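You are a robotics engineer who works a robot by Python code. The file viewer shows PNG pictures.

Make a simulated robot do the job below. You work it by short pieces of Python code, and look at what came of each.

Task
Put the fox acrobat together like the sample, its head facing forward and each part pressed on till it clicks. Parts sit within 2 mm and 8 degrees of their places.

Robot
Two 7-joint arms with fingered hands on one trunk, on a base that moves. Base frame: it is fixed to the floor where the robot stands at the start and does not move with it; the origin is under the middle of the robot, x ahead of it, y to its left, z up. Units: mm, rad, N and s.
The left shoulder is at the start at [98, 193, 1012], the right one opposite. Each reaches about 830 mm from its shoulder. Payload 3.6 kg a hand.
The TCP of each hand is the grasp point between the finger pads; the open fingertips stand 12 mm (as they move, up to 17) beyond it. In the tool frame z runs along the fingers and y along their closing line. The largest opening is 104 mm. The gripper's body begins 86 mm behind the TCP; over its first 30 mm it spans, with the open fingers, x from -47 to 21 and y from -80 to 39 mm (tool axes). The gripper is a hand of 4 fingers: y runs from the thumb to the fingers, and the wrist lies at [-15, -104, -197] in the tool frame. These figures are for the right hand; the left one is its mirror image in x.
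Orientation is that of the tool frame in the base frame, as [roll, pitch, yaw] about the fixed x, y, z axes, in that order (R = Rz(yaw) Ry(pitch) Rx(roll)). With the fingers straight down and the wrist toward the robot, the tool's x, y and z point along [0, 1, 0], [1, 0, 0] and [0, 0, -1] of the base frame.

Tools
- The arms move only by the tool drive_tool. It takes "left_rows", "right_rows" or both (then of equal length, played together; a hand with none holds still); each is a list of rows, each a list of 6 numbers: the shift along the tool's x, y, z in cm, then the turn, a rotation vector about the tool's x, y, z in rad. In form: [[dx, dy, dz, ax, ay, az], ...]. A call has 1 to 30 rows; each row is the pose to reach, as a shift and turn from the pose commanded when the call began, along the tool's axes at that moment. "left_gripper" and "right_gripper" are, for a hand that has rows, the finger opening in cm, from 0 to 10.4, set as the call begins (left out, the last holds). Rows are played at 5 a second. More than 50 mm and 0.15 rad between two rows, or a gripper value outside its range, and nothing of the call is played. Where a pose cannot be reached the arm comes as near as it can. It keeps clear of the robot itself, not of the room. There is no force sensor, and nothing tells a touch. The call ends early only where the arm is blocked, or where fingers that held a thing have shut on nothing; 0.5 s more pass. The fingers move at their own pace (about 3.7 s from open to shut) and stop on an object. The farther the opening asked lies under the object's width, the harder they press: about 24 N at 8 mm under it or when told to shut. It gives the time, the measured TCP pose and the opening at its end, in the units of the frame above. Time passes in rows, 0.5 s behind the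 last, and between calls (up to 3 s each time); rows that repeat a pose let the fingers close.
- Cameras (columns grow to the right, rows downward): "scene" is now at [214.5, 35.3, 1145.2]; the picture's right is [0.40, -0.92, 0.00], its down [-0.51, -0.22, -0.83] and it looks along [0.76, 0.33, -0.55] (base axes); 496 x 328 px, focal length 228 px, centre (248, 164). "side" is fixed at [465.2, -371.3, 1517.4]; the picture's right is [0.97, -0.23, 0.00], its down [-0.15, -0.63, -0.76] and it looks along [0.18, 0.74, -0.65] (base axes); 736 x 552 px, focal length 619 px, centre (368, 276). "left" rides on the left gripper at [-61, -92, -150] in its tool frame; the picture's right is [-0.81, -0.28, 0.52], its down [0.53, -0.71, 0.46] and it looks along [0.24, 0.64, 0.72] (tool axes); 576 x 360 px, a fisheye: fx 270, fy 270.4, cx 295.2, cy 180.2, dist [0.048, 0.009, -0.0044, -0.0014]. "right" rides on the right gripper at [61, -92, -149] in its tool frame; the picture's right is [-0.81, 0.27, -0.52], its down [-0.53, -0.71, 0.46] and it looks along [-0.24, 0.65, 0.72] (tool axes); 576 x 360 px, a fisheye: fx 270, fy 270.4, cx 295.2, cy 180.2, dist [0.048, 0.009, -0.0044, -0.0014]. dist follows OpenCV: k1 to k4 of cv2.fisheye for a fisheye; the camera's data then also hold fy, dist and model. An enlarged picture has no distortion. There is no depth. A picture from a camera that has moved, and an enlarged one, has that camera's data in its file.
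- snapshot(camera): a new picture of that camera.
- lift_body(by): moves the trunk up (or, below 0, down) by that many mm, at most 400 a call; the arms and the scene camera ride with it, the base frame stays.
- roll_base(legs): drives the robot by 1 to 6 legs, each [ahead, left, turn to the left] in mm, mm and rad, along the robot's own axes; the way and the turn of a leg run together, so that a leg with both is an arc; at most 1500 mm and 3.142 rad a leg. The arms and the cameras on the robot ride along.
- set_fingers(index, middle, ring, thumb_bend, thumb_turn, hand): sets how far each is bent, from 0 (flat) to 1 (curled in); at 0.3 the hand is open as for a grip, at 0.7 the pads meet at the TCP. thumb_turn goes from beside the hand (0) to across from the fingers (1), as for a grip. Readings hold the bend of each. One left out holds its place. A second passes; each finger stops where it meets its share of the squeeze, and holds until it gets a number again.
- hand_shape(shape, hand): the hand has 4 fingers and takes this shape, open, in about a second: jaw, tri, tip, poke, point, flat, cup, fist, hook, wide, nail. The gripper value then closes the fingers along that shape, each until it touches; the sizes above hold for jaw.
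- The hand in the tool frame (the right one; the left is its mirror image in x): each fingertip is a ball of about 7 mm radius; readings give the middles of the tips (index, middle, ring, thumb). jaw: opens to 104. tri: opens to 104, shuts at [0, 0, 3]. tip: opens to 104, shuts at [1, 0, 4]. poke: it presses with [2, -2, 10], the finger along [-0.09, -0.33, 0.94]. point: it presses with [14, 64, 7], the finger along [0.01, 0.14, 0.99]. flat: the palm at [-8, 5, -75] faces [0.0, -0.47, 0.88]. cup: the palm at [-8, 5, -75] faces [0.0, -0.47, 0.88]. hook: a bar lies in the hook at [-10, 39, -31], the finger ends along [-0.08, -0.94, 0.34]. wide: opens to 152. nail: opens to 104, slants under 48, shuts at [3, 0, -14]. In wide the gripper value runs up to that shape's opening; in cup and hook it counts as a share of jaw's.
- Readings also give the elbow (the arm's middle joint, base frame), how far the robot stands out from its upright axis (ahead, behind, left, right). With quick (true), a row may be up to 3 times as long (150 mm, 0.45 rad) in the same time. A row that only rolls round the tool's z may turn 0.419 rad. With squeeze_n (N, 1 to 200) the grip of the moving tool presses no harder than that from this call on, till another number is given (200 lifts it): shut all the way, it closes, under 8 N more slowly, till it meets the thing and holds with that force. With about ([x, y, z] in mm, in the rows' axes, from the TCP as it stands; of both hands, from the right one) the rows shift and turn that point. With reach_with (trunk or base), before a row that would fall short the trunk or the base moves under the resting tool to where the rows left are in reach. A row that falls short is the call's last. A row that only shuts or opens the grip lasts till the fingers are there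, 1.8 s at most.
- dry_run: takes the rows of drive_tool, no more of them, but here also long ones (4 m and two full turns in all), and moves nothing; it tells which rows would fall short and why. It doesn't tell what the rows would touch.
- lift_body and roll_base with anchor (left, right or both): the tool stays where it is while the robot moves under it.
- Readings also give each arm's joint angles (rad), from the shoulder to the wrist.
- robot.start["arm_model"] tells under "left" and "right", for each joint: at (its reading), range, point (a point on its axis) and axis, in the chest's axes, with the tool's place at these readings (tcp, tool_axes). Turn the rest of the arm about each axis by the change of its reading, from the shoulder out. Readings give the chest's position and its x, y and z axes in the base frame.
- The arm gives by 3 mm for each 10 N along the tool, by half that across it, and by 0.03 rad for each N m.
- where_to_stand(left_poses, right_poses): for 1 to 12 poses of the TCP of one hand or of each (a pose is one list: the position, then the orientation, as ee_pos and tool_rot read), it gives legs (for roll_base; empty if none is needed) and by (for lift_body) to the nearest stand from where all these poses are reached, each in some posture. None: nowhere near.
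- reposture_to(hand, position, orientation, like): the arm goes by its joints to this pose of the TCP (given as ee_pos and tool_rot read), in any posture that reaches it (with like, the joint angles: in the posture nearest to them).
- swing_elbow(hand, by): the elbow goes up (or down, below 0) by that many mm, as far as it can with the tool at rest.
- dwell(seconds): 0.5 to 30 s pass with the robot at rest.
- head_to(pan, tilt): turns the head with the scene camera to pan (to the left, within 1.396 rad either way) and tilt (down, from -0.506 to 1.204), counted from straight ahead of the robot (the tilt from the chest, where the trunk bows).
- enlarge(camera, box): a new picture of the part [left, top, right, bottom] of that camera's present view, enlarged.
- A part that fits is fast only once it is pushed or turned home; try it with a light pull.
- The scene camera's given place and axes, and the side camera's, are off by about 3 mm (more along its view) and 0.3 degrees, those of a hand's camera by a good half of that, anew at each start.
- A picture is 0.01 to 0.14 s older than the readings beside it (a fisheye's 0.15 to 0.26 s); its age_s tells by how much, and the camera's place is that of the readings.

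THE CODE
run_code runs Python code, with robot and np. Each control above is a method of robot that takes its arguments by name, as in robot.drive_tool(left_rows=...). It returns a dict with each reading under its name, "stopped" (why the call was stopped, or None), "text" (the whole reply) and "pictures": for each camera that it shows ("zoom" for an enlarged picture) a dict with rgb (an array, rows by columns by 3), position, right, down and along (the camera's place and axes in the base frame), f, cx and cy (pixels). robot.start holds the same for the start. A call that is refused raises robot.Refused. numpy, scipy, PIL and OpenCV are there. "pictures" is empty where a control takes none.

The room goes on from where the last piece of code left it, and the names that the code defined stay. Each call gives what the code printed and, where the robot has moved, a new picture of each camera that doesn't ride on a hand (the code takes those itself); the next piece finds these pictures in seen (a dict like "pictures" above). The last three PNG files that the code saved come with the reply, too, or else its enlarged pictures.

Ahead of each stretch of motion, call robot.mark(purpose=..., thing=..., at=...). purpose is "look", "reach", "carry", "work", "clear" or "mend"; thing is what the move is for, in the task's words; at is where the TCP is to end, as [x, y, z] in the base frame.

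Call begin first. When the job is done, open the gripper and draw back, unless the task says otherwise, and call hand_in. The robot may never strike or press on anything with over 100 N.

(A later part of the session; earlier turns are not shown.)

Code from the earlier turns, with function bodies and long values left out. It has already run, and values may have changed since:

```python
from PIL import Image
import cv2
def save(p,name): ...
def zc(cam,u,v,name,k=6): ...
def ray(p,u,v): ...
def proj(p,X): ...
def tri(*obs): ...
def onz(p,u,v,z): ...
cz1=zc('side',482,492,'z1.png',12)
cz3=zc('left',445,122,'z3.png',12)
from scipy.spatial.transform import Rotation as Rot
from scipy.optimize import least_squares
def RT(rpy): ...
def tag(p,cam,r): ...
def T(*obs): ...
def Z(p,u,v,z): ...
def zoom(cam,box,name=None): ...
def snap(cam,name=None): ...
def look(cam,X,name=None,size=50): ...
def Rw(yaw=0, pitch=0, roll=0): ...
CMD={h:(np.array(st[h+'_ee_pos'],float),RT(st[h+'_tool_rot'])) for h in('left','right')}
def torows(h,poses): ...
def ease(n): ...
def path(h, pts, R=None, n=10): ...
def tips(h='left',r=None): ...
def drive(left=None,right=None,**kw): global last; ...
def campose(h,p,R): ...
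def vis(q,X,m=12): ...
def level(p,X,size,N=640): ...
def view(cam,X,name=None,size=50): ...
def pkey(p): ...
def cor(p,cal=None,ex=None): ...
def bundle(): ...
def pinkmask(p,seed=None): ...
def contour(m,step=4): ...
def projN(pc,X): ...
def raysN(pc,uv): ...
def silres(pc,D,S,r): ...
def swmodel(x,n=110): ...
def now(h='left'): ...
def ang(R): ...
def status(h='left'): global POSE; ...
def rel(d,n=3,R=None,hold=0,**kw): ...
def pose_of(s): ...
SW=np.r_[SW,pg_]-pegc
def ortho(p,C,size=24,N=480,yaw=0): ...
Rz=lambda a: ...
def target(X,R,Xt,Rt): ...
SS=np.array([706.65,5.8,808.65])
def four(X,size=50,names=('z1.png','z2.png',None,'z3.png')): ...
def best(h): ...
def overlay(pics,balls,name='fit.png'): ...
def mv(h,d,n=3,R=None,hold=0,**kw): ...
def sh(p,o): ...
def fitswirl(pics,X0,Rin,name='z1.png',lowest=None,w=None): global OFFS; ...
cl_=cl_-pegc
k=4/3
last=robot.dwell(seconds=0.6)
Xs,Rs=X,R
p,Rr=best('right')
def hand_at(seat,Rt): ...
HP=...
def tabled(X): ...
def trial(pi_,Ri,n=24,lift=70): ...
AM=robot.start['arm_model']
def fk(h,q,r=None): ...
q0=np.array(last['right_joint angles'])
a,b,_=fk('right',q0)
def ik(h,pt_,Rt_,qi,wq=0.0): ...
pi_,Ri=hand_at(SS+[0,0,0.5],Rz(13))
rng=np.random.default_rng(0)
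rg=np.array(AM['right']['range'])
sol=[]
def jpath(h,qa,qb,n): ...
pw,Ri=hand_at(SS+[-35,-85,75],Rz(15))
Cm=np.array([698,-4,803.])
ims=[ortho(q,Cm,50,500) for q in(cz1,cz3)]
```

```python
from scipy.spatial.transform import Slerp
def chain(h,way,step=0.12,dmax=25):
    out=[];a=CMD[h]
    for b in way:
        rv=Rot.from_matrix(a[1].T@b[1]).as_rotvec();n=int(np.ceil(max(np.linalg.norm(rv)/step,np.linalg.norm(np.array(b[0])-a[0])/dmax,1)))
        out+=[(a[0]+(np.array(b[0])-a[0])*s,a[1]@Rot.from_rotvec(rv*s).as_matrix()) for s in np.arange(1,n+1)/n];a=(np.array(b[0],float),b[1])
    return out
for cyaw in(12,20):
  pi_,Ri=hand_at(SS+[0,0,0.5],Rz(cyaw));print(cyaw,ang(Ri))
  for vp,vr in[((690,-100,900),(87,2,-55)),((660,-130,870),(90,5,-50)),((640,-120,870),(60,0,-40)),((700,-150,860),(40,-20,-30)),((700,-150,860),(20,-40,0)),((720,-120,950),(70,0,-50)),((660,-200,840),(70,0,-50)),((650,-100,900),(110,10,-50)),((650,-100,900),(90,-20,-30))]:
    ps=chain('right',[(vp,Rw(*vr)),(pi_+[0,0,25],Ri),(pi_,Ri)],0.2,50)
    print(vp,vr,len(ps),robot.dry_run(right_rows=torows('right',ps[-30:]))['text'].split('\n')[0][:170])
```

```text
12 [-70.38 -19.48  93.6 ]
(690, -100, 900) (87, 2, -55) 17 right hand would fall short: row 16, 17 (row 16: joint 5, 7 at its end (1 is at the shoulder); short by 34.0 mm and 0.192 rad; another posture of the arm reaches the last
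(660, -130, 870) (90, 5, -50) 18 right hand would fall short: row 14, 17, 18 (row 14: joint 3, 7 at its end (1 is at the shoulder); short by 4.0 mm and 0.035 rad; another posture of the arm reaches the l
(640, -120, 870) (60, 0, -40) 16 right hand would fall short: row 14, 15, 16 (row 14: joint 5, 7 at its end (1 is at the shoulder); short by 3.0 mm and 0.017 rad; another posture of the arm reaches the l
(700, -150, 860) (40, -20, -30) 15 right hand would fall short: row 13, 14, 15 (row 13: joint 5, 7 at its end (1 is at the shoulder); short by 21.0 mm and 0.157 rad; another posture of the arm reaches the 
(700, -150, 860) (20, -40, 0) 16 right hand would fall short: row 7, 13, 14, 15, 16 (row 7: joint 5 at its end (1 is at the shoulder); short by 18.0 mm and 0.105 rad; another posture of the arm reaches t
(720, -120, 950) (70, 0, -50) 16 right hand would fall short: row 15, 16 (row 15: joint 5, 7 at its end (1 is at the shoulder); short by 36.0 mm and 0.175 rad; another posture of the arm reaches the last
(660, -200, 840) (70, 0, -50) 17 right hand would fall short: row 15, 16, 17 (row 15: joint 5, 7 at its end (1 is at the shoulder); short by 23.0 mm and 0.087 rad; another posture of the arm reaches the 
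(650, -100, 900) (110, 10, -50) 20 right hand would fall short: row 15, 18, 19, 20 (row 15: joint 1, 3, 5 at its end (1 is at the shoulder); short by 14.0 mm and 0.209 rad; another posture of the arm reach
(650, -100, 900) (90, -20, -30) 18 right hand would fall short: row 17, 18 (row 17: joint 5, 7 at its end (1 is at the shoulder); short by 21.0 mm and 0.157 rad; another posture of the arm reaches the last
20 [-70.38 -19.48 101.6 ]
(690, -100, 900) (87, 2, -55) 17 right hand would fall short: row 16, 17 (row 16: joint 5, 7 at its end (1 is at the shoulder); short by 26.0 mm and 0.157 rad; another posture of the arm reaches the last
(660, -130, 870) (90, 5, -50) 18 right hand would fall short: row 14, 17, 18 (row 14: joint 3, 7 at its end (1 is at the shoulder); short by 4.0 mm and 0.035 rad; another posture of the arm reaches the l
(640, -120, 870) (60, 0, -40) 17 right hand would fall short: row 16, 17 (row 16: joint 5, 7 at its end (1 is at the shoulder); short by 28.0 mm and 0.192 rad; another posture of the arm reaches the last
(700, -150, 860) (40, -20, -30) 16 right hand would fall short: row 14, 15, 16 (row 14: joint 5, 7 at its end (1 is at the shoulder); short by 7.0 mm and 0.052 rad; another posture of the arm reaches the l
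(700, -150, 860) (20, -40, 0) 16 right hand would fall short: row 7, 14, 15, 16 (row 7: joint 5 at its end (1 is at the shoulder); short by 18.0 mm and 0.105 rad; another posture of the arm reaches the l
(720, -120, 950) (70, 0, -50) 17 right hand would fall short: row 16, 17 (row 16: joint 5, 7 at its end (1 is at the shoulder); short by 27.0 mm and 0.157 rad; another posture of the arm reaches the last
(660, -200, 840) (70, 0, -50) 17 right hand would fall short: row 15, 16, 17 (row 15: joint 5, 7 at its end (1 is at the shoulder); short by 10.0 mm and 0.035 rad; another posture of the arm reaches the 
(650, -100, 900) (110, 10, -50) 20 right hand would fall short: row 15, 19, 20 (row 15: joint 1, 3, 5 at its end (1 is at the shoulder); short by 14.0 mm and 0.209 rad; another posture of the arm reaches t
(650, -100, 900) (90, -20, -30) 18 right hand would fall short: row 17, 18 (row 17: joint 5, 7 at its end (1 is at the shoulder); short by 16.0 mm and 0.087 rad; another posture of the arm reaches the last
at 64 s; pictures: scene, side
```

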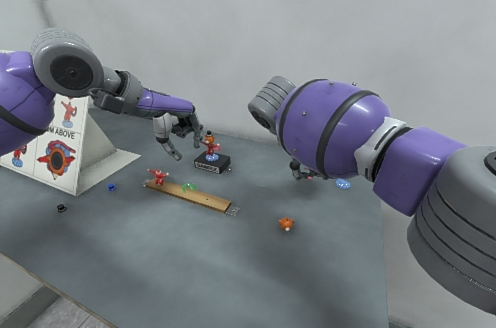

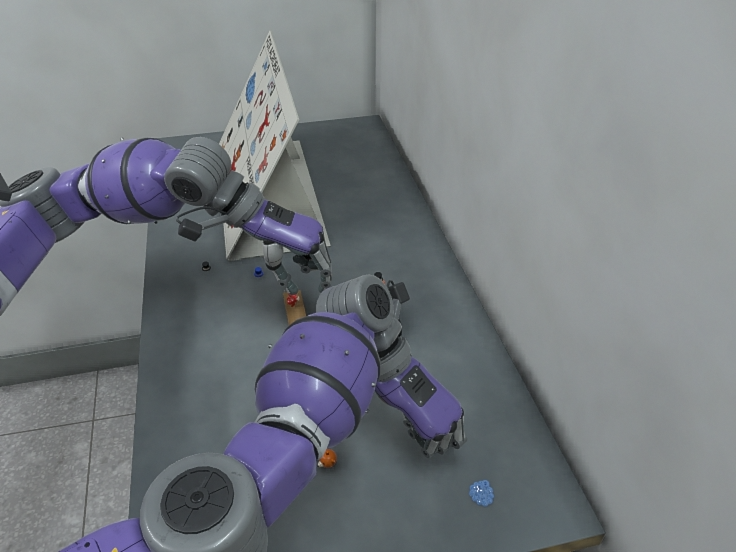

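```python
def torows(h,poses):
    p0,Rc=CMD[h];out=[];prev=np.zeros(3)
    for p_,R_ in poses:
        rv=Rot.from_matrix(Rc.T@R_).as_rotvec();n=np.linalg.norm(rv)
        if n>1e-6:
            alt=rv*(1-2*np.pi/n)
            if np.linalg.norm(alt-prev)<np.linalg.norm(rv-prev): rv=alt
        prev=rv;out.append([float(x) for x in np.r_[Rc.T@(np.array(p_)-p0)/10,rv]])
    return out
pi_,Ri=hand_at(SS+[-2,2,0.5],Rz(15));pw=np.array([585,-50,875.])
qb,e=ik('right',pw,Ri,np.array([2.0,0.9,-1.8,2.0,-1.3,-0.3,1.7]),0.5);print(qb.round(2),e,fk('right',qb)[2][3].round())
qi_,e=ik('right',pi_,Ri,qb,0.5);print(qi_.round(2),e,fk('right',qi_)[2][3].round())
N=36
fine=[fk('right',q0+(qb-q0)*s)[:2] for s in np.linspace(0,1,200)]
L=np.r_[0,np.cumsum([Rot.from_matrix(a[1].T@b[1]).magnitude() for a,b in zip(fine,fine[1:])])];print('turn',L[-1])
w=np.minimum(1,np.minimum(np.arange(1,N+1),np.arange(N,0,-1))/2.5);ss=np.cumsum(w)/w.sum()
p0,Rc=CMD['right'];rs=[]
for s in ss:
    R_=fk('right',q0+(qb-q0)*np.interp(s*L[-1],L,np.linspace(0,1,200)))[1]
    rs.append((p0+(pw-p0)*s+np.array([50,0,60])*np.sin(np.pi*s**.7),R_))
rs[-1]=(pw,Ri)
print(max(Rot.from_matrix(a[1].T@b[1]).magnitude() for a,b in zip([CMD['right']]+rs,rs)))
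HP['ring']=((-32,10,-38),14);HP['hypo']=((-35,0,-100),16)
swt=((SW[::5]@Rs.T+Xs)-p)@Rr
for a,b in rs[::3]+rs[-1:]: print(a.round(),'z',b[:,2].round(2),'cam',(a+b@HP['camback'][0]).round(),'wrist',(a+b@HP['j6'][0]).round(),'clear',round(float(min(tabled(a+b@v)-r for v,r in HP.values()))),round(float((a+swt@b.T)[:,2].min())))
print(robot.dry_run(right_rows=torows('right',rs[1::2]+[(pi_+[0,0,30],Ri),(pi_,Ri)]))['text'].split('\n')[0])
```

```text
[ 2.35  0.96 -2.07  2.15 -0.83 -0.48  1.23] 0.00464011442803982 [ 297. -434. 1024.]
[ 2.24  0.57 -2.08  1.48 -1.38 -0.44  1.94] 0.007739791502331903 [ 373. -341. 1003.]
turn 4.032563564830273
0.11722910965343666
[659.  73. 830.] z [ 0.06  0.08 -1.  ] cam [642. 179. 996.] wrist [ 574.  133. 1028.] clear 35 834
[675.  63. 860.] z [ 0.16  0.36 -0.92] cam [ 649.  116. 1049.] wrist [ 576.   69. 1060.] clear 64 863
[682.  52. 880.] z [ 0.22  0.62 -0.76] cam [ 658.   44. 1076.] wrist [ 579.    5. 1072.] clear 75 877
[682.  41. 893.] z [ 0.28  0.78 -0.55] cam [ 666.  -23. 1079.] wrist [ 582.  -48. 1071.] clear 79 883
[679.  30. 900.] z [ 0.36  0.86 -0.35] cam [ 669.  -83. 1062.] wrist [ 581.  -92. 1059.] clear 78 883
[672.  19. 904.] z [ 0.47  0.86 -0.18] cam [ 662. -131. 1031.] wrist [ 575. -127. 1042.] clear 72 879
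[662.   9. 904.] z [ 0.59  0.81 -0.07] cam [ 645. -167.  993.] wrist [ 562. -153. 1021.] clear 67 874
[650.  -2. 902.] z [ 0.71  0.71 -0.01] cam [ 616. -190.  951.] wrist [ 544. -173.  998.] clear 64 866
[637. -13. 897.] z [ 0.81  0.59 -0.01] cam [ 578. -201.  911.] wrist [ 520. -186.  976.] clear 62 858
[622. -24. 891.] z [ 0.89  0.46 -0.06] cam [ 535. -200.  877.] wrist [ 493. -195.  955.] clear 66 852
[607. -35. 885.] z [ 0.93  0.34 -0.16] cam [ 488. -189.  852.] wrist [ 463. -198.  936.] clear 72 849
[591. -46. 878.] z [ 0.93  0.25 -0.27] cam [ 443. -170.  838.] wrist [ 432. -196.  921.] clear 60 850
[585. -50. 875.] z [ 0.92  0.22 -0.32] cam [ 426. -161.  835.] wrist [ 420. -195.  916.] clear 56 851
every row is in reach
at 64 s; pictures: scene, side
```

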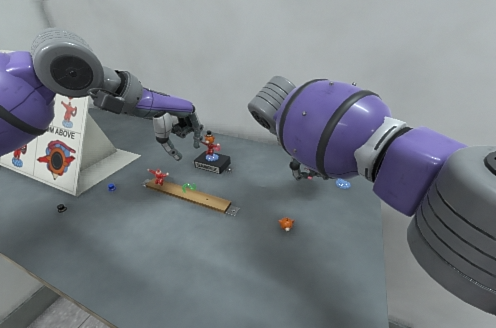

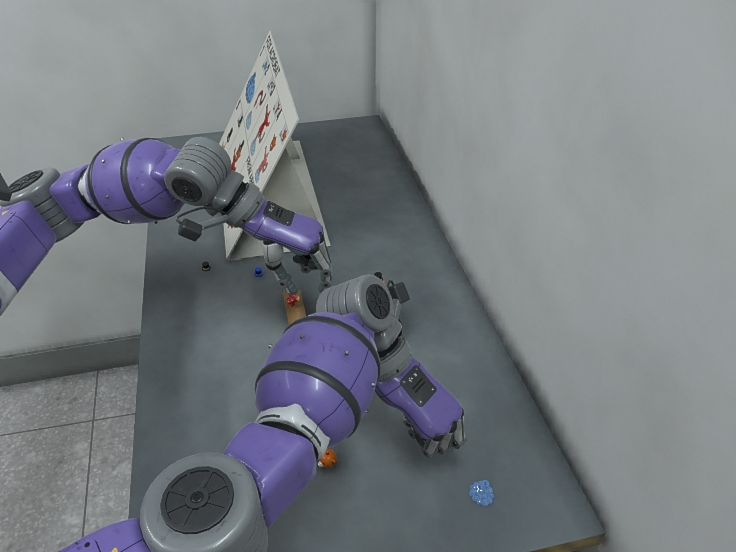

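```python
pw=np.array([572,-22,865.]);qb,e=ik('right',pw,Ri,qb,0.5)
fine=[fk('right',q0+(qb-q0)*s)[:2] for s in np.linspace(0,1,200)]
L=np.r_[0,np.cumsum([Rot.from_matrix(a[1].T@b[1]).magnitude() for a,b in zip(fine,fine[1:])])]
rs=[]
for s in ss:
    R_=fk('right',q0+(qb-q0)*np.interp(s*L[-1],L,np.linspace(0,1,200)))[1]
    rs.append((p0+(pw-p0)*s+np.array([35,10,35])*np.sin(np.pi*s**.7),R_))
rs[-1]=(pw,Ri)
def spheres(h,a,b):
    m=np.array([-1,1,1]) if h=='left' else np.ones(3)
    V=np.array([v for v,r in HP.values()]+[(0,0,0)])*m;return a+V@b.T,np.array([r for v,r in HP.values()]+[30])
def gap(l,r):
    A,ra=spheres('left',*l);B,rb=spheres('right',*r)
    return round(float((np.linalg.norm(A[:,None]-B[None],axis=2)-ra[:,None]-rb[None]).min()))
cmid=np.array([697.2,-4.0,808.8]);Rl=Rw(-39,0,0);plc=cmid-Rl@[0,-0.4,3.4]
ls=[CMD['left']]*3+path('left',[[600,200,915],plc+[0,30,60],plc+[0,0,16]],Rl,15)
print([gap(CMD['left'],r) for r in rs[:18:2]],[gap(l,r) for l,r in zip(ls,rs[18:])],gap((plc,Rw(-17)),rs[-1]))
print([round(float(min(tabled(a+b@v)-r for v,r in HP.values()))) for a,b in rs[::2]],min((a+swt@b.T)[:,2].min() for a,b in rs))
t=robot.dry_run(right_rows=torows('right',rs[1::2]+[(pi_+[0,0,30],Ri),(pi_,Ri)]))['text'].split('\n')[0];print(t)
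t2=robot.dry_run(right_rows=torows('right',rs[1::2]+[rs[-1]]*2),left_rows=torows('left',[CMD['left']]*9+ls[1::2]+[(plc,Rl),(plc,Rw(-17))]))['text'].split('\n')[0];print(t2)
```

```text
[111, 151, 195, 222, 226, 229, 231, 234, 237] [240, 242, 243, 238, 225, 207, 184, 159, 131, 105, 81, 62, 52, 50, 54, 57, 57, 56] 39
[31, 46, 51, 53, 52, 51, 49, 44, 40, 37, 35, 34, 36, 41, 48, 55, 51, 41] 830.7701846509551
every row is in reach
every row is in reach
at 64 s; pictures: scene, side
```

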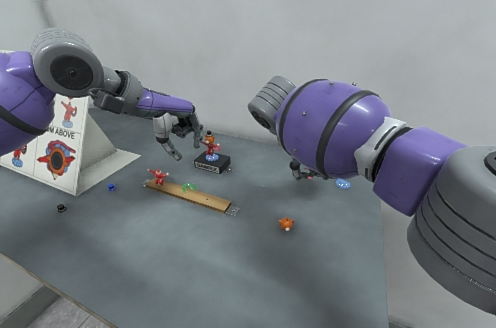

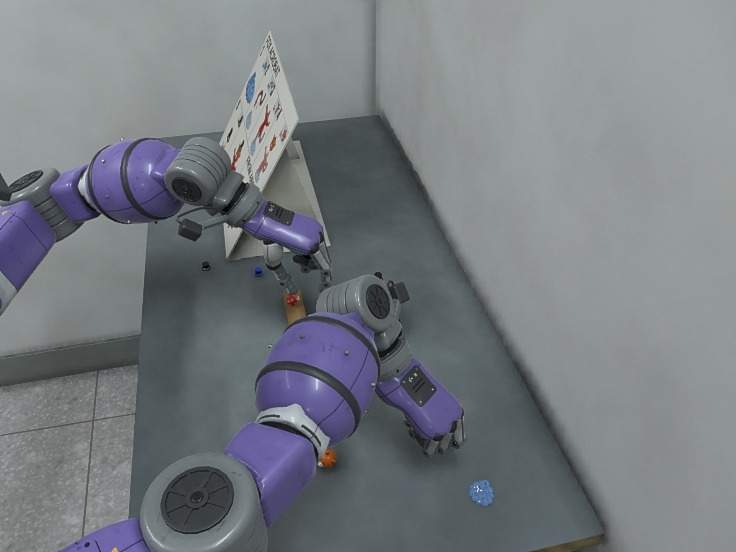

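```python
HX=Rr.T@(Xs-p);HR=Rr.T@Rs   # swirl in the right hand
def held():
    a,b=best('right');return a+b@HX,b@HR
robot.mark(purpose='carry',thing='pink swirl',at=pw.tolist())
drive(right=rs[:18]);print(last['right_joint angles'])
X,R=held();g=four(X+R@[3,-14,12],80,(None,)*4)
X,R=fitswirl(g[:1],X,R,None);overlay([q for q in g if q is not None],[])
a,b=best('right');print('in hand change',Rot.from_matrix(b.T@R@HR.T).as_rotvec(degrees=True).round(1))
```

```text
t 67.5 stopped None right pos [647.1  34.2 876.5] (end [646.2, 35.3, 876.5] ) cmd [645.4  35.6 875.9] rpy [-75.17  78.27 165.7 ] cmd [-74.23  78.03 166.7 ] open 0.2 nail [0.76, 0.99, 1.0, 0.5, 1.0]
  tips tool [[5.2, 5.3, -13.8], [3.4, -10.0, -15.4]] world [[643.8, 19.9, 871.0], [644.5, 18.6, 886.4]] chest [82.2, -0.1, 1023.4]
[1.744, 0.499, -0.906, 1.578, -1.7, 1.124, -0.129]
swirl seat [667.73  16.95 851.83] rpy [-95.4  19.7  88.7] offs [-0.  0.] med 0.249
in hand change [-13.8  -6.1  -3. ]
at 68 s; pictures: scene, side, fit.png
```

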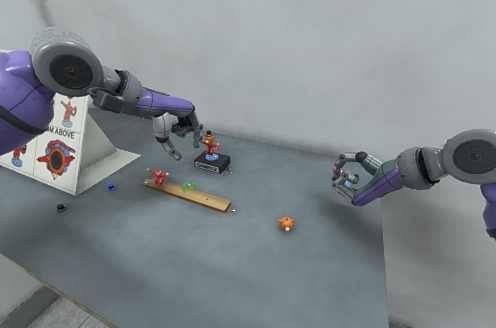

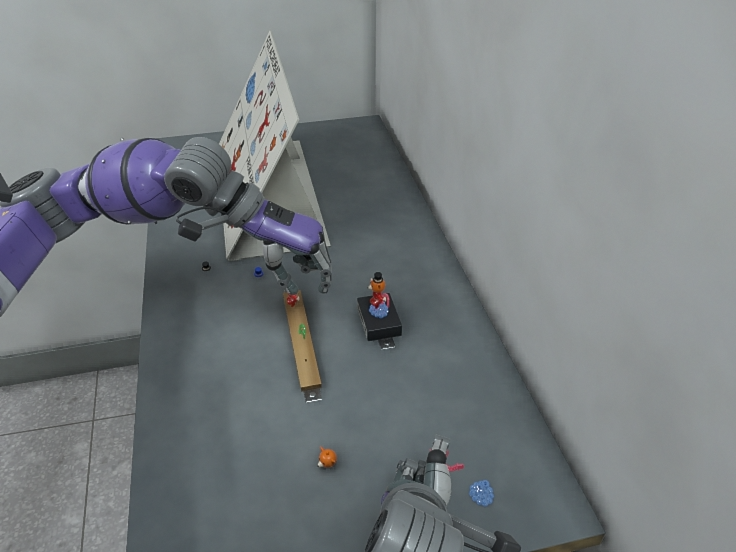

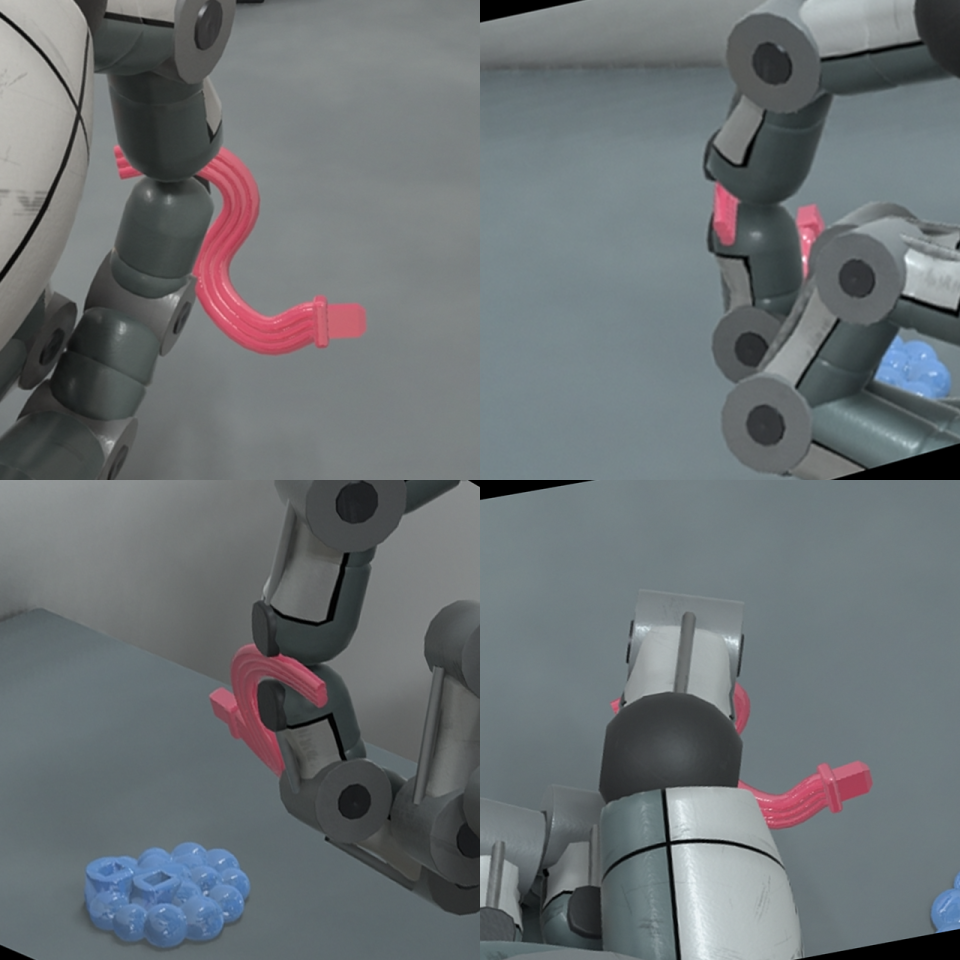

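```python
pt=T((g[0],366*k,321*k),(g[1],331*k,212*k),(g[2],214*k,214*k),(g[3],389*k,295*k));te=T((g[0],117*k,163*k),(g[1],244*k,225*k),(g[2],319*k,217*k));print(pt,te)
ar=T((g[0],272*k,338*k),(g[3],295*k,333*k));print(ar)
A=np.array([cl_[109],[0,0,-6],[1.5,1.7,11]]);B=np.array([te[0],pt[0],ar[0]])
Rin=Rot.align_vectors(B-B.mean(0),A-A.mean(0))[0].as_matrix();X=B.mean(0)-Rin@A.mean(0)
X,R=fitswirl(g,X,Rin,None);X,R=fitswirl(g,X,R,'fit.png')
a,b=best('right');print('in hand change',Rot.from_matrix(b.T@R@HR.T).as_rotvec(degrees=True).round(1))
print('tool axes in part',(R.T@b).round(2),'pinch in tool',b.T@(X+R@cl_[92]-a),'before',HX+HR@cl_[92])
M=Rz(15)@R.T;pi_,Ri=SS+M@(a-X),M@b
print(ang(Ri),{k_:((pi_+Ri@v).round().tolist(),round(float(tabled(pi_+Ri@v)-r)))for k_,(v,r) in HP.items()})
```

```text
(array([673. ,   8.4, 856.7]), [1.1, 0.7, 0.9, 0.8]) (array([634.1,  25.4, 877.2]), [1.0, 2.0, 2.2])
(array([657.1,   9.7, 853.7]), [0.7, 0.7])
swirl seat [667.62   8.44 855.95] rpy [-99.7  20.4  80.5] offs [-0.82 -1.69  0.62  0.14 -0.61  1.64  0.05 -0.05] med 0.113
swirl seat [667.64   8.38 856.09] rpy [-99.9  20.5  80.5] offs [-0.8  -1.64  0.56  0.04 -0.71  1.67  0.04 -0.02] med 0.116
in hand change [-11.9   0.9  -6.2]
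tool axes in part [[-0.24  0.36  0.9 ]
 [ 0.45  0.86 -0.22]
 [-0.86  0.36 -0.37]] pinch in tool [  3.15422553  -2.26856072 -10.81444329] before [ 0.34586654 -0.53344876 -8.05274172]
[-66.37 -20.85  82.42] {'cam': ([557.0, -86.0, 800.0], 4), 'camback': ([547.0, -92.0, 798.0], -8), 'j7': ([583.0, -95.0, 874.0], 36), 'j6': ([538.0, -126.0, 878.0], 45), 'thenar': ([651.0, -56.0, 836.0], 17), 'thMCP': ([683.0, -50.0, 828.0], 15), 'thIP': ([709.0, -46.0, 822.0], 10), 'ixDIP': ([711.0, 1.0, 841.0], 30), 'ixPIP': ([693.0, 7.0, 849.0], 38), 'ixMCP': ([649.0, 5.0, 861.0], 48), 'palm': ([622.0, -61.0, 830.0], 30), 'base': ([611.0, -69.0, 856.0], 25), 'ring': ([706.0, -24.0, 874.0], 59), 'hypo': ([648.0, -36.0, 896.0], 80)}
at 68 s; pictures: fit.png
```

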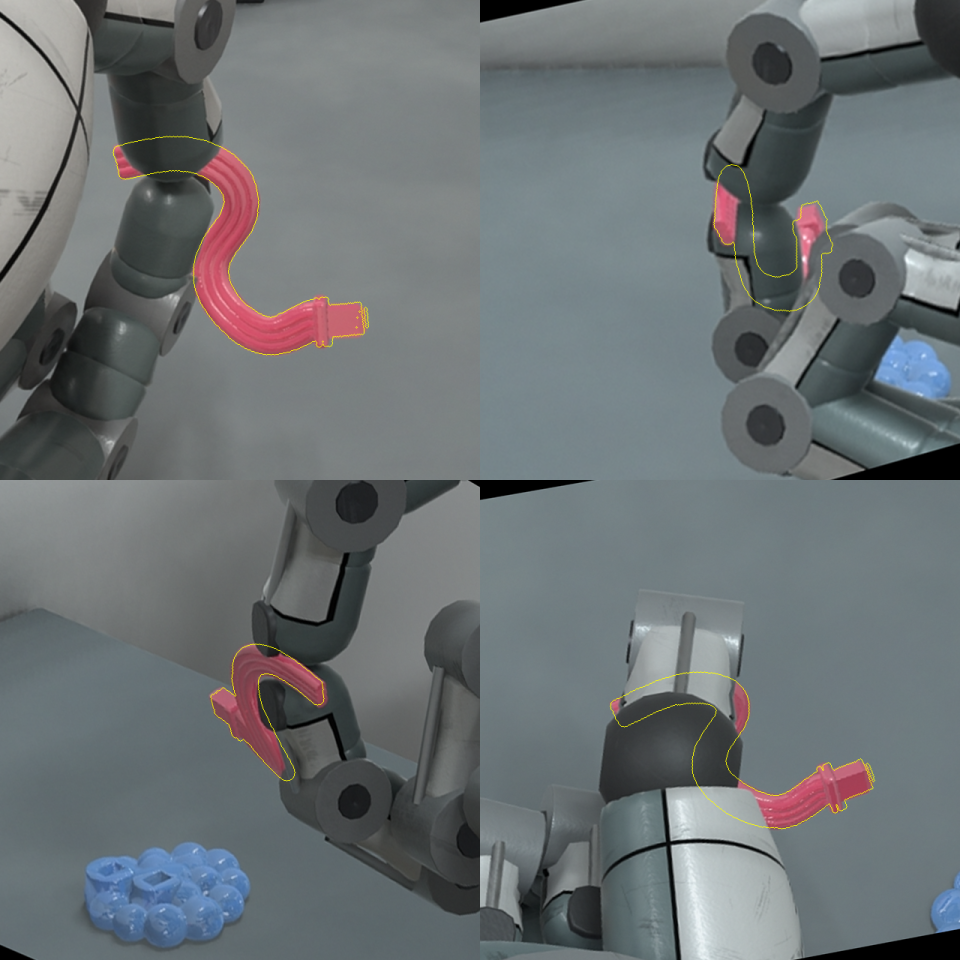

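```python
HX=b.T@(X-a);HR=b.T@R
t2=robot.dry_run(right_rows=torows('right',rs[18:]),left_rows=torows('left',ls))['text'].split('\n')[0];print(t2)
assert t2.startswith('every')
robot.mark(purpose='reach',thing='cloud base',at=plc.round(1).tolist())
drive(right=rs[18:],left=ls,left_gripper=3.8);print(last['right_joint angles'],last['right_elbow'])
X,R=held();g=four(X+R@[3,-14,12],80,(None,)*4)
X,R=fitswirl(g[:2],X,R,None);overlay([q for q in g if q is not None],[])
a,b=best('right');print('in hand change',Rot.from_matrix(b.T@R@HR.T).as_rotvec(degrees=True).round(1))
c=four(cmid+[0,0,5],80,(None,)*4);overlay([q for q in c if q is not None],[],'z1.png')
```

```text
every row is in reach
t 71.5 stopped None left pos [696.4  -3.8 826.6] (end [697.8, -4.7, 826.3] ) cmd [697.5  -4.3 828.2] rpy [ -0.05   0.11 -38.83] cmd [  0.   0. -39.] open 36.3 tip [0.55, 0.93, 0.95, 0.56, 1.0]
  tips tool [[-0.2, 25.9, 3.2], [-0.5, -27.2, 3.2]] world [[716.4, -20.2, 823.3], [674.8, 12.8, 823.4]] chest [83.3, 0.6, 1023.6]
t 71.5 stopped None right pos [572.3 -22.6 864.6] (end [573.9, -22.3, 865.6] ) cmd [572. -22. 865.] rpy [-70.48 -19.4   96.45] cmd [-70.38 -19.48  96.6 ] open 0.2 nail [0.76, 0.99, 1.0, 0.5, 1.0]
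  tips tool [[3.5, 4.8, -12.7], [2.8, -9.0, -14.1]] world [[558.8, -19.9, 867.1], [559.2, -33.3, 863.6]] chest [83.3, 0.6, 1023.6]
[0.967, 0.424, -0.38, 2.187, -2.309, 0.726, 1.902] [216.1, -311.2, 746.2]
swirl seat [549.36  -0.4  845.99] rpy [ 2. -0. 23.] offs [ 0.06 -0.05 -0.01  0.02] med 0.135
in hand change [4.3 2.6 5.3]
at 72 s; pictures: scene, side, fit.png, z1.png
```

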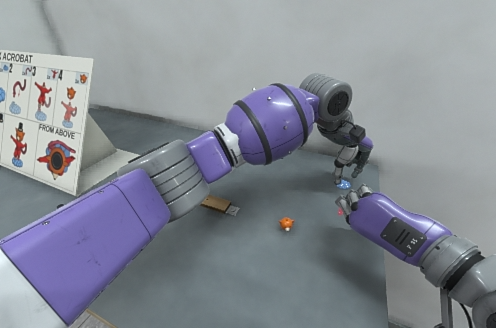

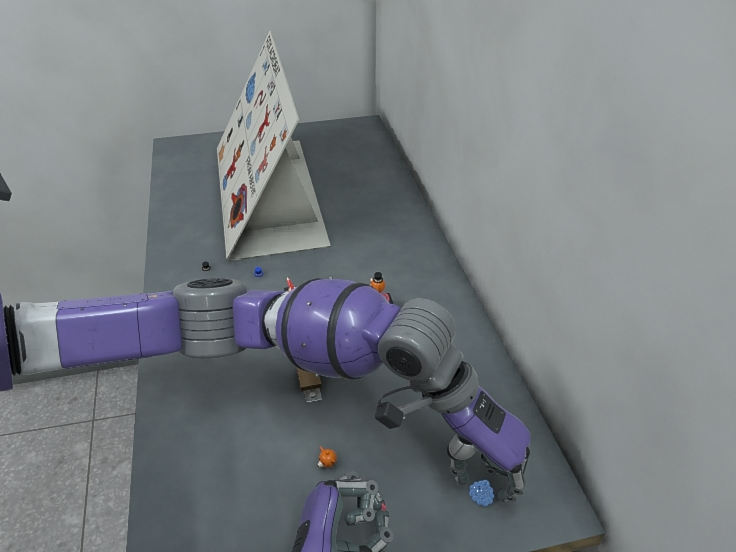

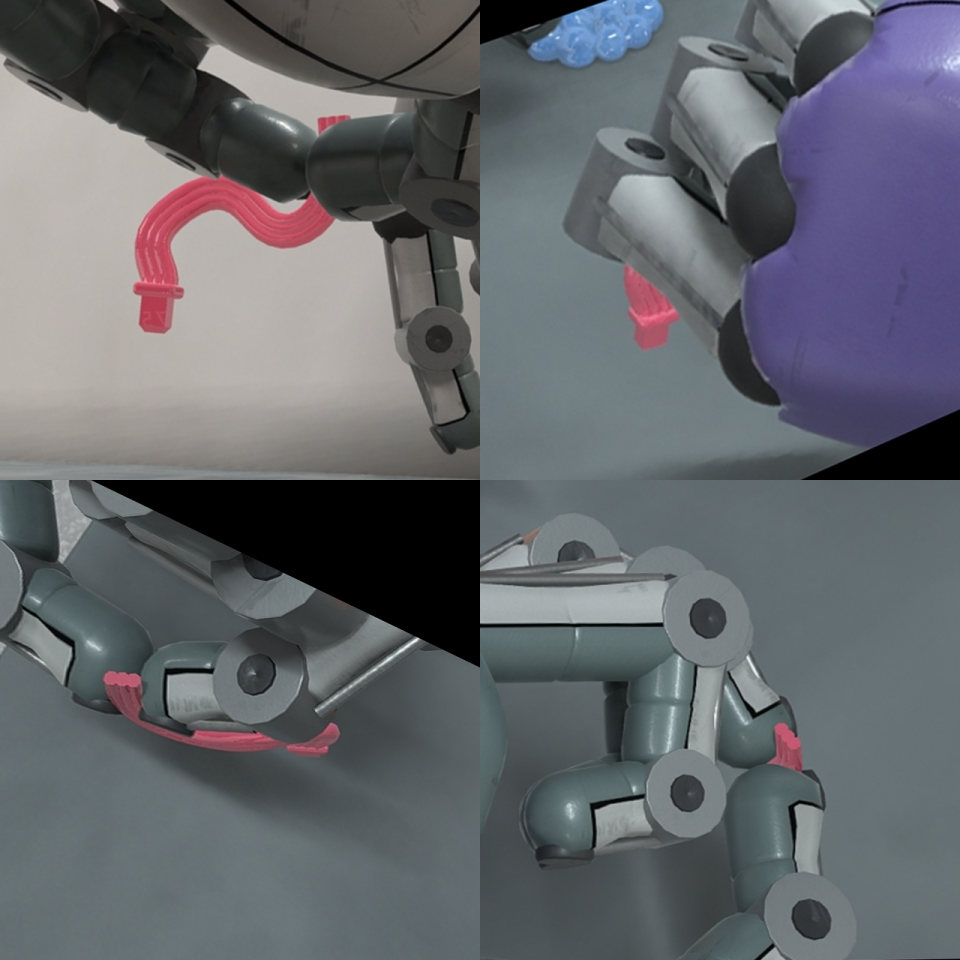

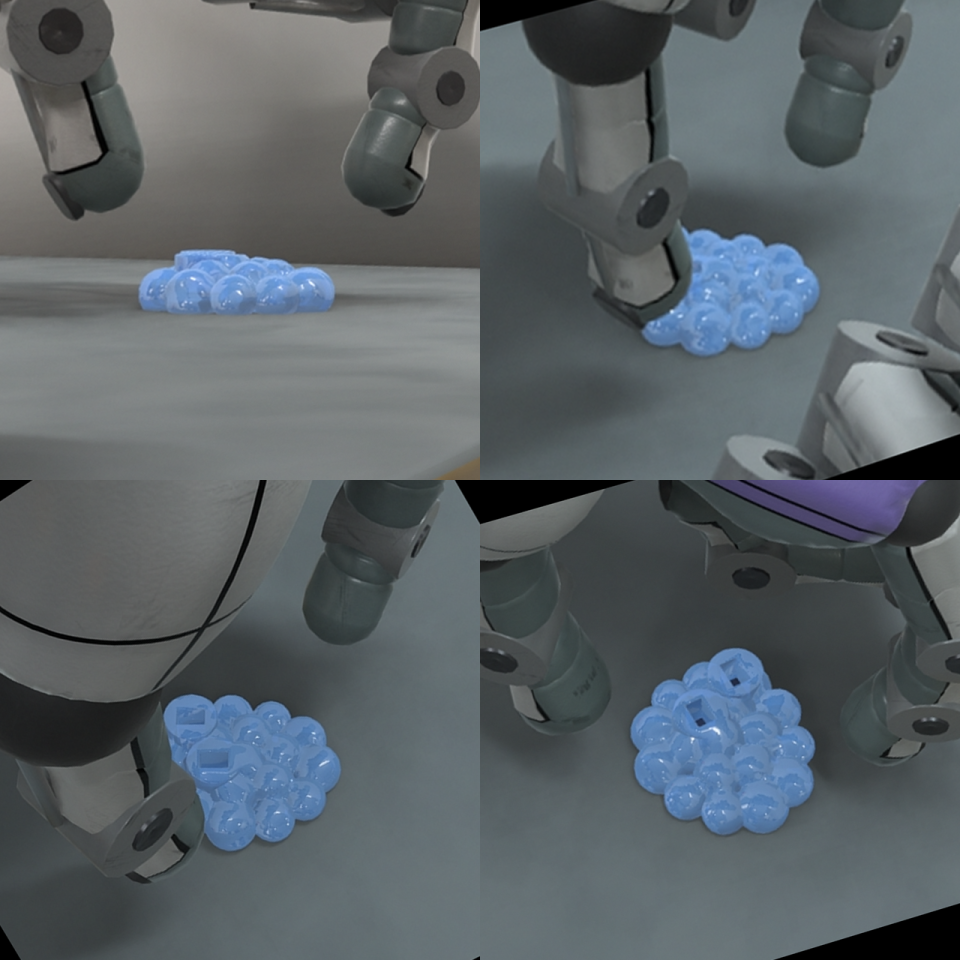

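```python
HX=b.T@(X-a);HR=b.T@R
mv('left',[0.3,0,-14.3],4)
mv('left',[0,0,0],1,left_gripper=2.6,squeeze_n=3)
c=four(cmid+[0,0,2],70,(None,)*4);overlay(c,[],'z1.png');status('right')
```

```text
t 72.8 stopped None left pos [697.   -5.2 812.9] (end [698.6, -5.9, 813.9] ) cmd [697.8  -4.3 813.9] rpy [  0.05  -0.11 -38.84] cmd [  0.   0. -39.] open 36.3 tip [0.55, 0.93, 0.95, 0.56, 1.0]
  tips tool [[-0.2, 25.9, 3.2], [-0.5, -27.2, 3.2]] world [[717.1, -21.6, 809.8], [675.6, 11.5, 809.7]] chest [83.3, 0.6, 1023.6]
t 73.7 stopped None left pos [697.1  -5.4 813.4] (end [698.6, -6.1, 814.2] ) cmd [697.8  -4.3 813.9] rpy [  0.04  -0.14 -38.85] cmd [  0.   0. -39.] open 25.2 tip [0.61, 0.94, 0.96, 0.61, 1.0]
  tips tool [[-0.8, 19.1, 4.2], [0.2, -18.6, 3.1]] world [[711.5, -18.0, 809.2], [682.7, 6.4, 810.2]] chest [83.2, 0.6, 1023.6]
t 73.7 stopped None right pos [572.4 -22.7 864.4] (end [574.0, -22.4, 865.4] ) cmd [572. -22. 865.] rpy [-70.55 -19.3   96.48] cmd [-70.38 -19.48  96.6 ] open 0.2 nail [0.76, 0.99, 1.0, 0.5, 1.0]
  tips tool [[3.5, 4.8, -12.7], [2.8, -9.4, -14.7]] world [[558.8, -20.0, 866.9], [558.8, -34.0, 863.4]] chest [83.2, 0.6, 1023.6]
at 74 s; pictures: scene, side, z1.png
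```

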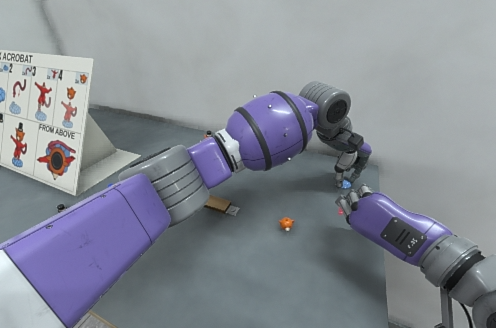

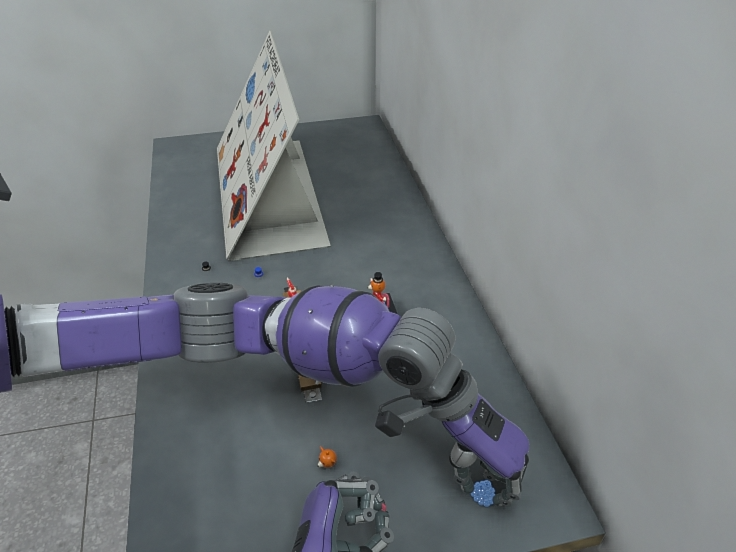

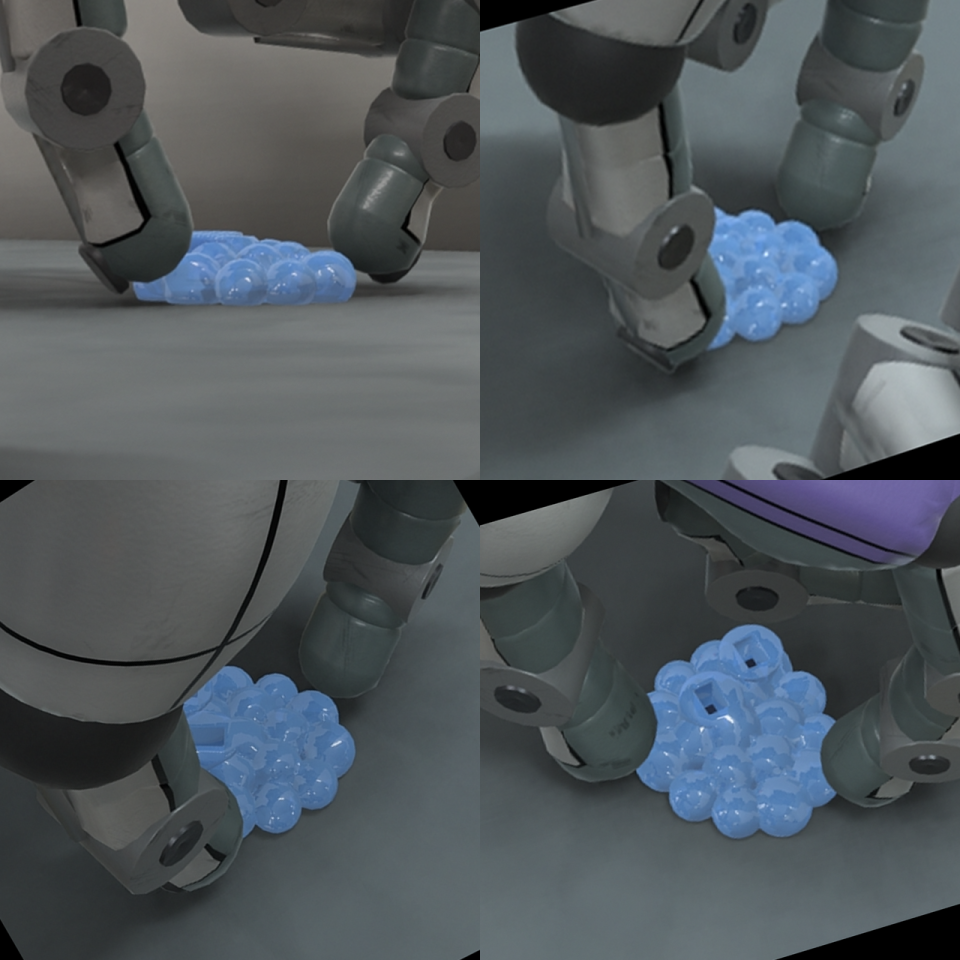

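```python
robot.mark(purpose='work',thing='cloud base',at=(CMD['left'][0]+[0,-3,-0.8]).round(1).tolist())
pl0,Rl0=CMD['left']
ps=[(pl0+[0,0,-0.8],Rl0)]+[(pl0+[0,-3*s,-0.8],Rw(-39+27*s)) for s in ease(8)]
drive(left=ps)
c=four(cmid+[0,-2,2],70,(None,)*4);overlay(c,[],'z1.png')
ck=view('side',[698,0,808.6],None,34)
def boost(i): return np.clip((i.astype(float)-[40,70,110])*2.0,0,255).astype(np.uint8)
Image.fromarray(boost(ortho(ck,np.array([699,1,808.65]),26,650))).save('z2.png')
```

```text
t 75.8 stopped None left pos [698.4  -9.  811.9] (end [697.9, -7.6, 813.7] ) cmd [697.8  -7.3 813.1] rpy [ -0.07   0.18 -12.02] cmd [  0.   0. -12.] open 26.5 tip [0.6, 0.93, 0.95, 0.6, 1.0]
  tips tool [[-0.4, 20.1, 4.3], [0.6, -20.9, 2.9]] world [[717.9, -13.6, 807.6], [678.0, -4.1, 809.1]] chest [83.3, 0.5, 1023.6]
at 76 s; pictures: scene, side, z1.png, z2.png
```

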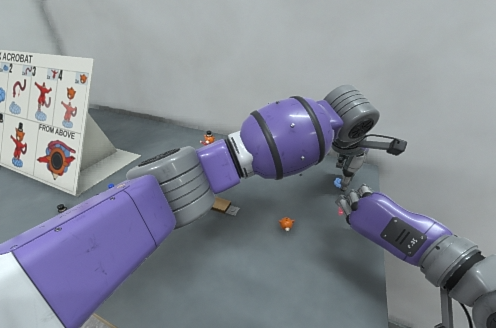

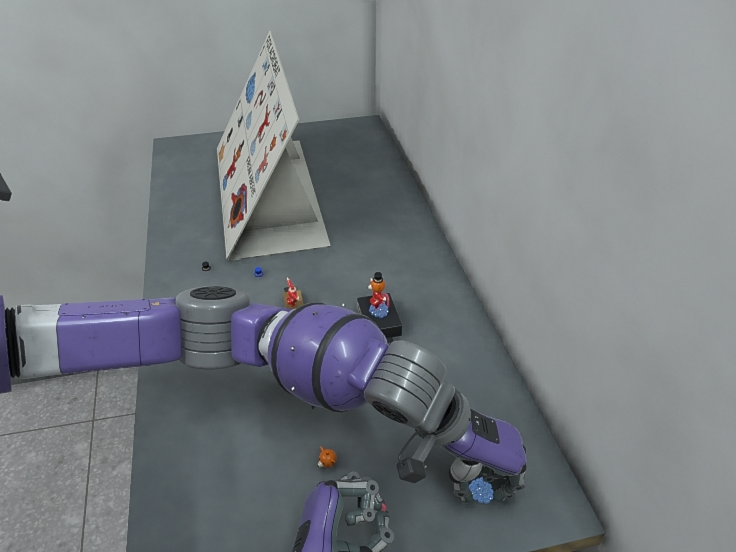

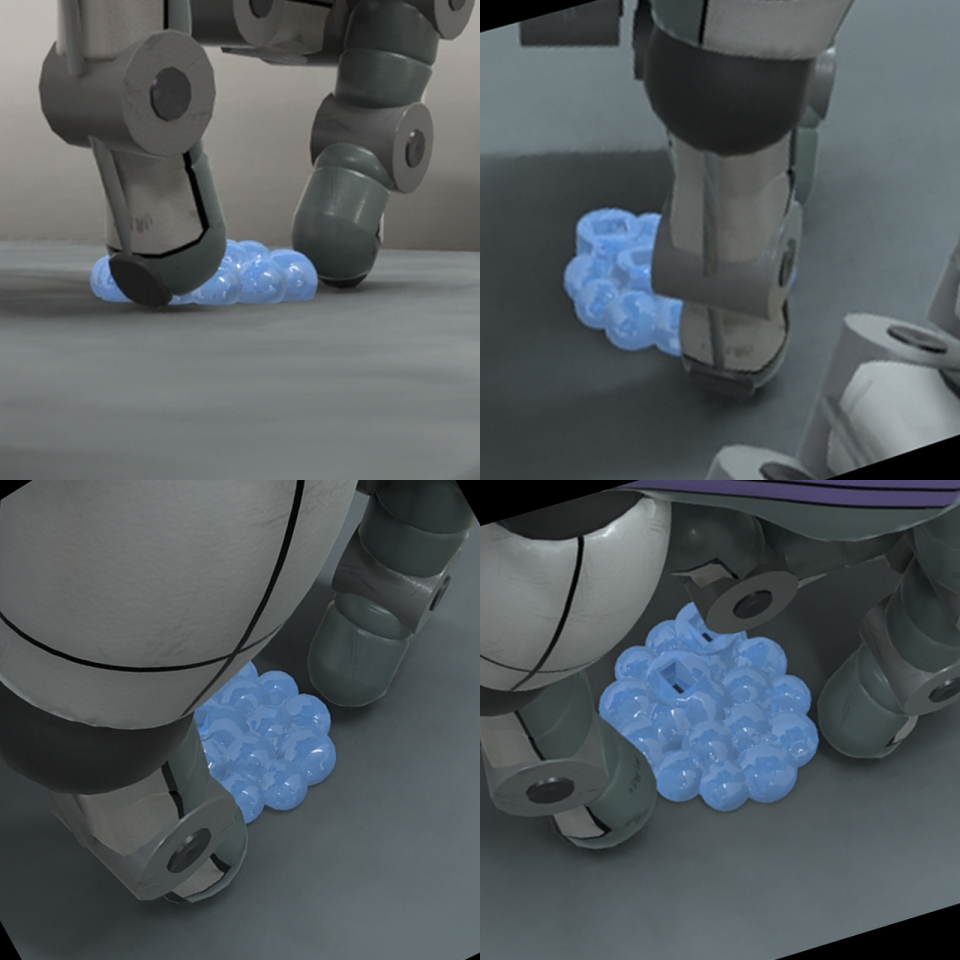

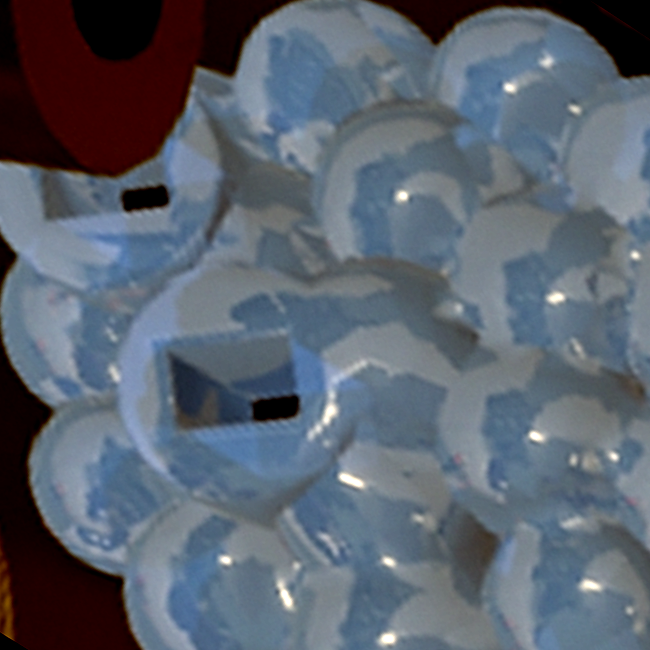

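```python
ix=T((c[0],338*k,240*k),(c[2],349*k,186*k),(c[3],386*k,232*k));th=T((c[0],168*k,245*k),(c[1],255*k,345*k),(c[3],122*k,315*k));print(ix,th)
cc=np.array([698.9,-0.8]);d=cc-(ix[0][:2]*.51+th[0][:2]*.49);print(d)
robot.mark(purpose='work',thing='cloud base',at=(CMD['left'][0]+[d[0],d[1],0]).round(1).tolist())
mv('left',[d[0],d[1],0],4,left_gripper=3.2)
mv('left',[0,0,0],1,left_gripper=2.0,squeeze_n=2)
c=four(cmid+[0,2,2],70,(None,)*4);overlay(c,[],'z1.png')
```

```text
(array([715.2, -15.6, 809.7]), [1.2, 1.1, 1.1]) (array([675.1,  -6. , 809.8]), [1.6, 1.5, 1.5])
[ 3.349 10.096]
t 76.9 stopped None left pos [701.6   2.9 813.4] (end [700.7, 1.9, 813.5] ) cmd [701.2   2.8 813.1] rpy [ -0.01   0.09 -11.99] cmd [  0.   0. -12.] open 31.6 tip [0.57, 0.93, 0.95, 0.58, 1.0]
  tips tool [[0.0, 23.2, 5.0], [0.2, -23.6, 3.5]] world [[724.3, -1.9, 808.4], [678.6, 8.0, 810.0]] chest [83.3, 0.6, 1023.6]
t 77.8 stopped None left pos [702.1   2.9 814.7] (end [701.9, 1.4, 813.7] ) cmd [701.2   2.8 813.1] rpy [ -0.1    0.06 -12.03] cmd [  0.   0. -12.] open 24.4 tip [0.61, 0.95, 0.97, 0.61, 1.0]
  tips tool [[-0.6, 17.8, 4.2], [-0.4, -19.2, 3.3]] world [[719.3, -1.4, 810.5], [683.2, 6.5, 811.4]] chest [83.2, 0.6, 1023.6]
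at 78 s; pictures: scene, side, z1.png
```

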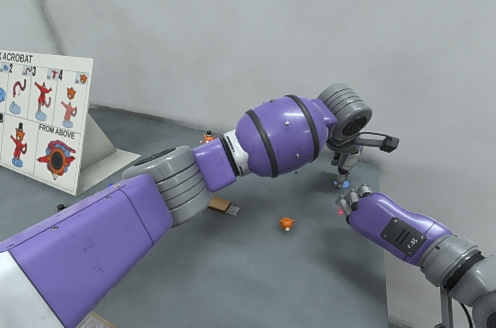

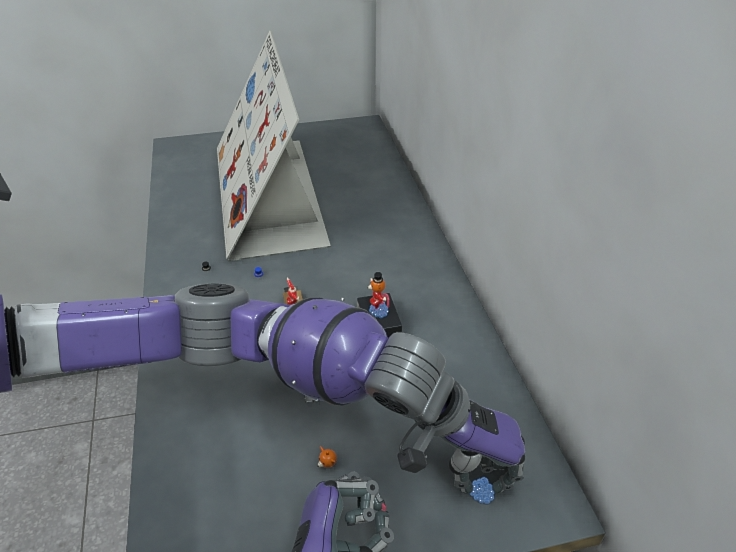

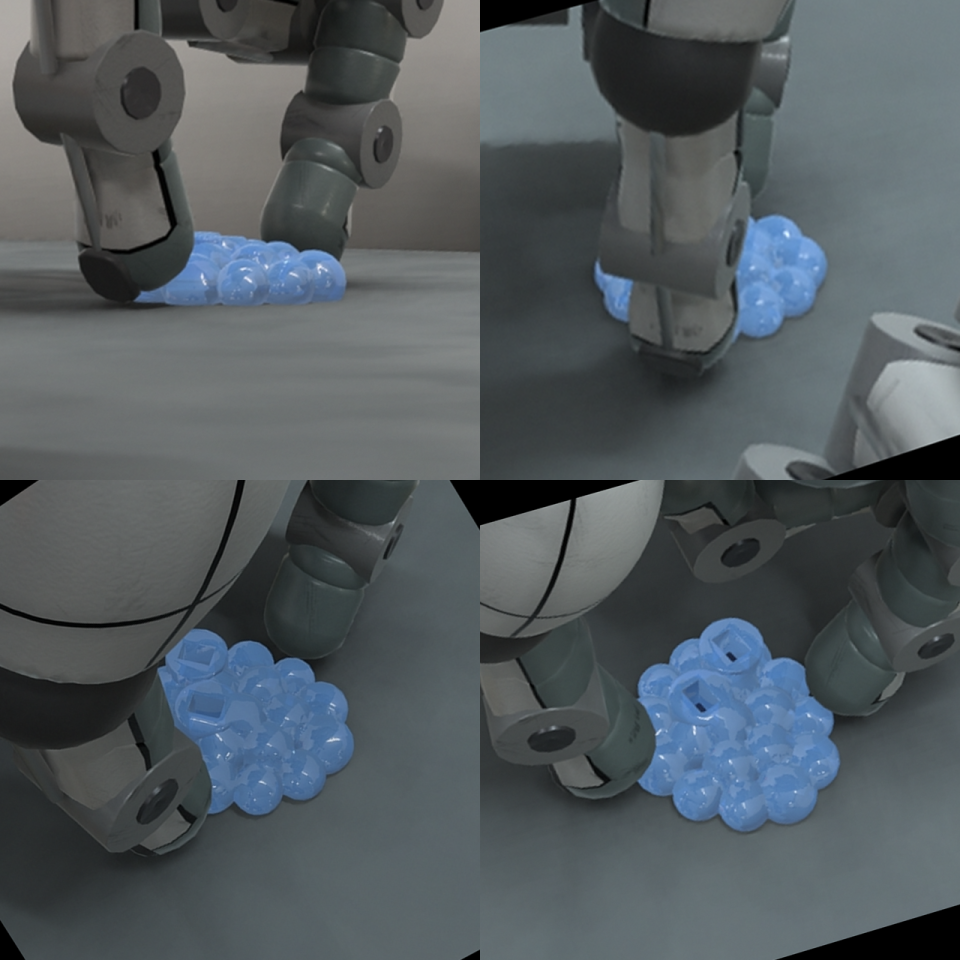

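```python
pl0,Rl0=CMD['left']
ps=[(pl0+[0,-7*s,0],Rw(-12+18*s)) for s in ease(6)]
print(gap(ps[-1],CMD['right']))
drive(left=ps)
c=four(cmid+[0,-2,2],70,(None,)*4);overlay(c,[],'z1.png')
ck=view('side',[698,0,808.6],None,40);ckl=view('left',[698,0,808.6],None,40);cks=view('scene',[698,0,808.6],None,40)
Image.fromarray(np.hstack([boost(ortho(q,np.array([699,1,808.65]),32,480)) for q in(ck,cks)])).save('z2.png')
```

```text
45
t 79.3 stopped None left pos [699.6  -4.4 813.6] (end [699.9, -5.0, 813.2] ) cmd [701.2  -4.2 813.1] rpy [-0.02  0.1   6.09] cmd [0. 0. 6.] open 24.1 tip [0.61, 0.95, 0.97, 0.6, 1.0]
  tips tool [[-0.6, 17.8, 4.2], [0.1, -17.7, 2.4]] world [[717.4, -3.1, 809.4], [682.0, -6.2, 811.3]] chest [83.1, 0.5, 1023.6]
at 79 s; pictures: scene, side, z1.png, z2.png
```

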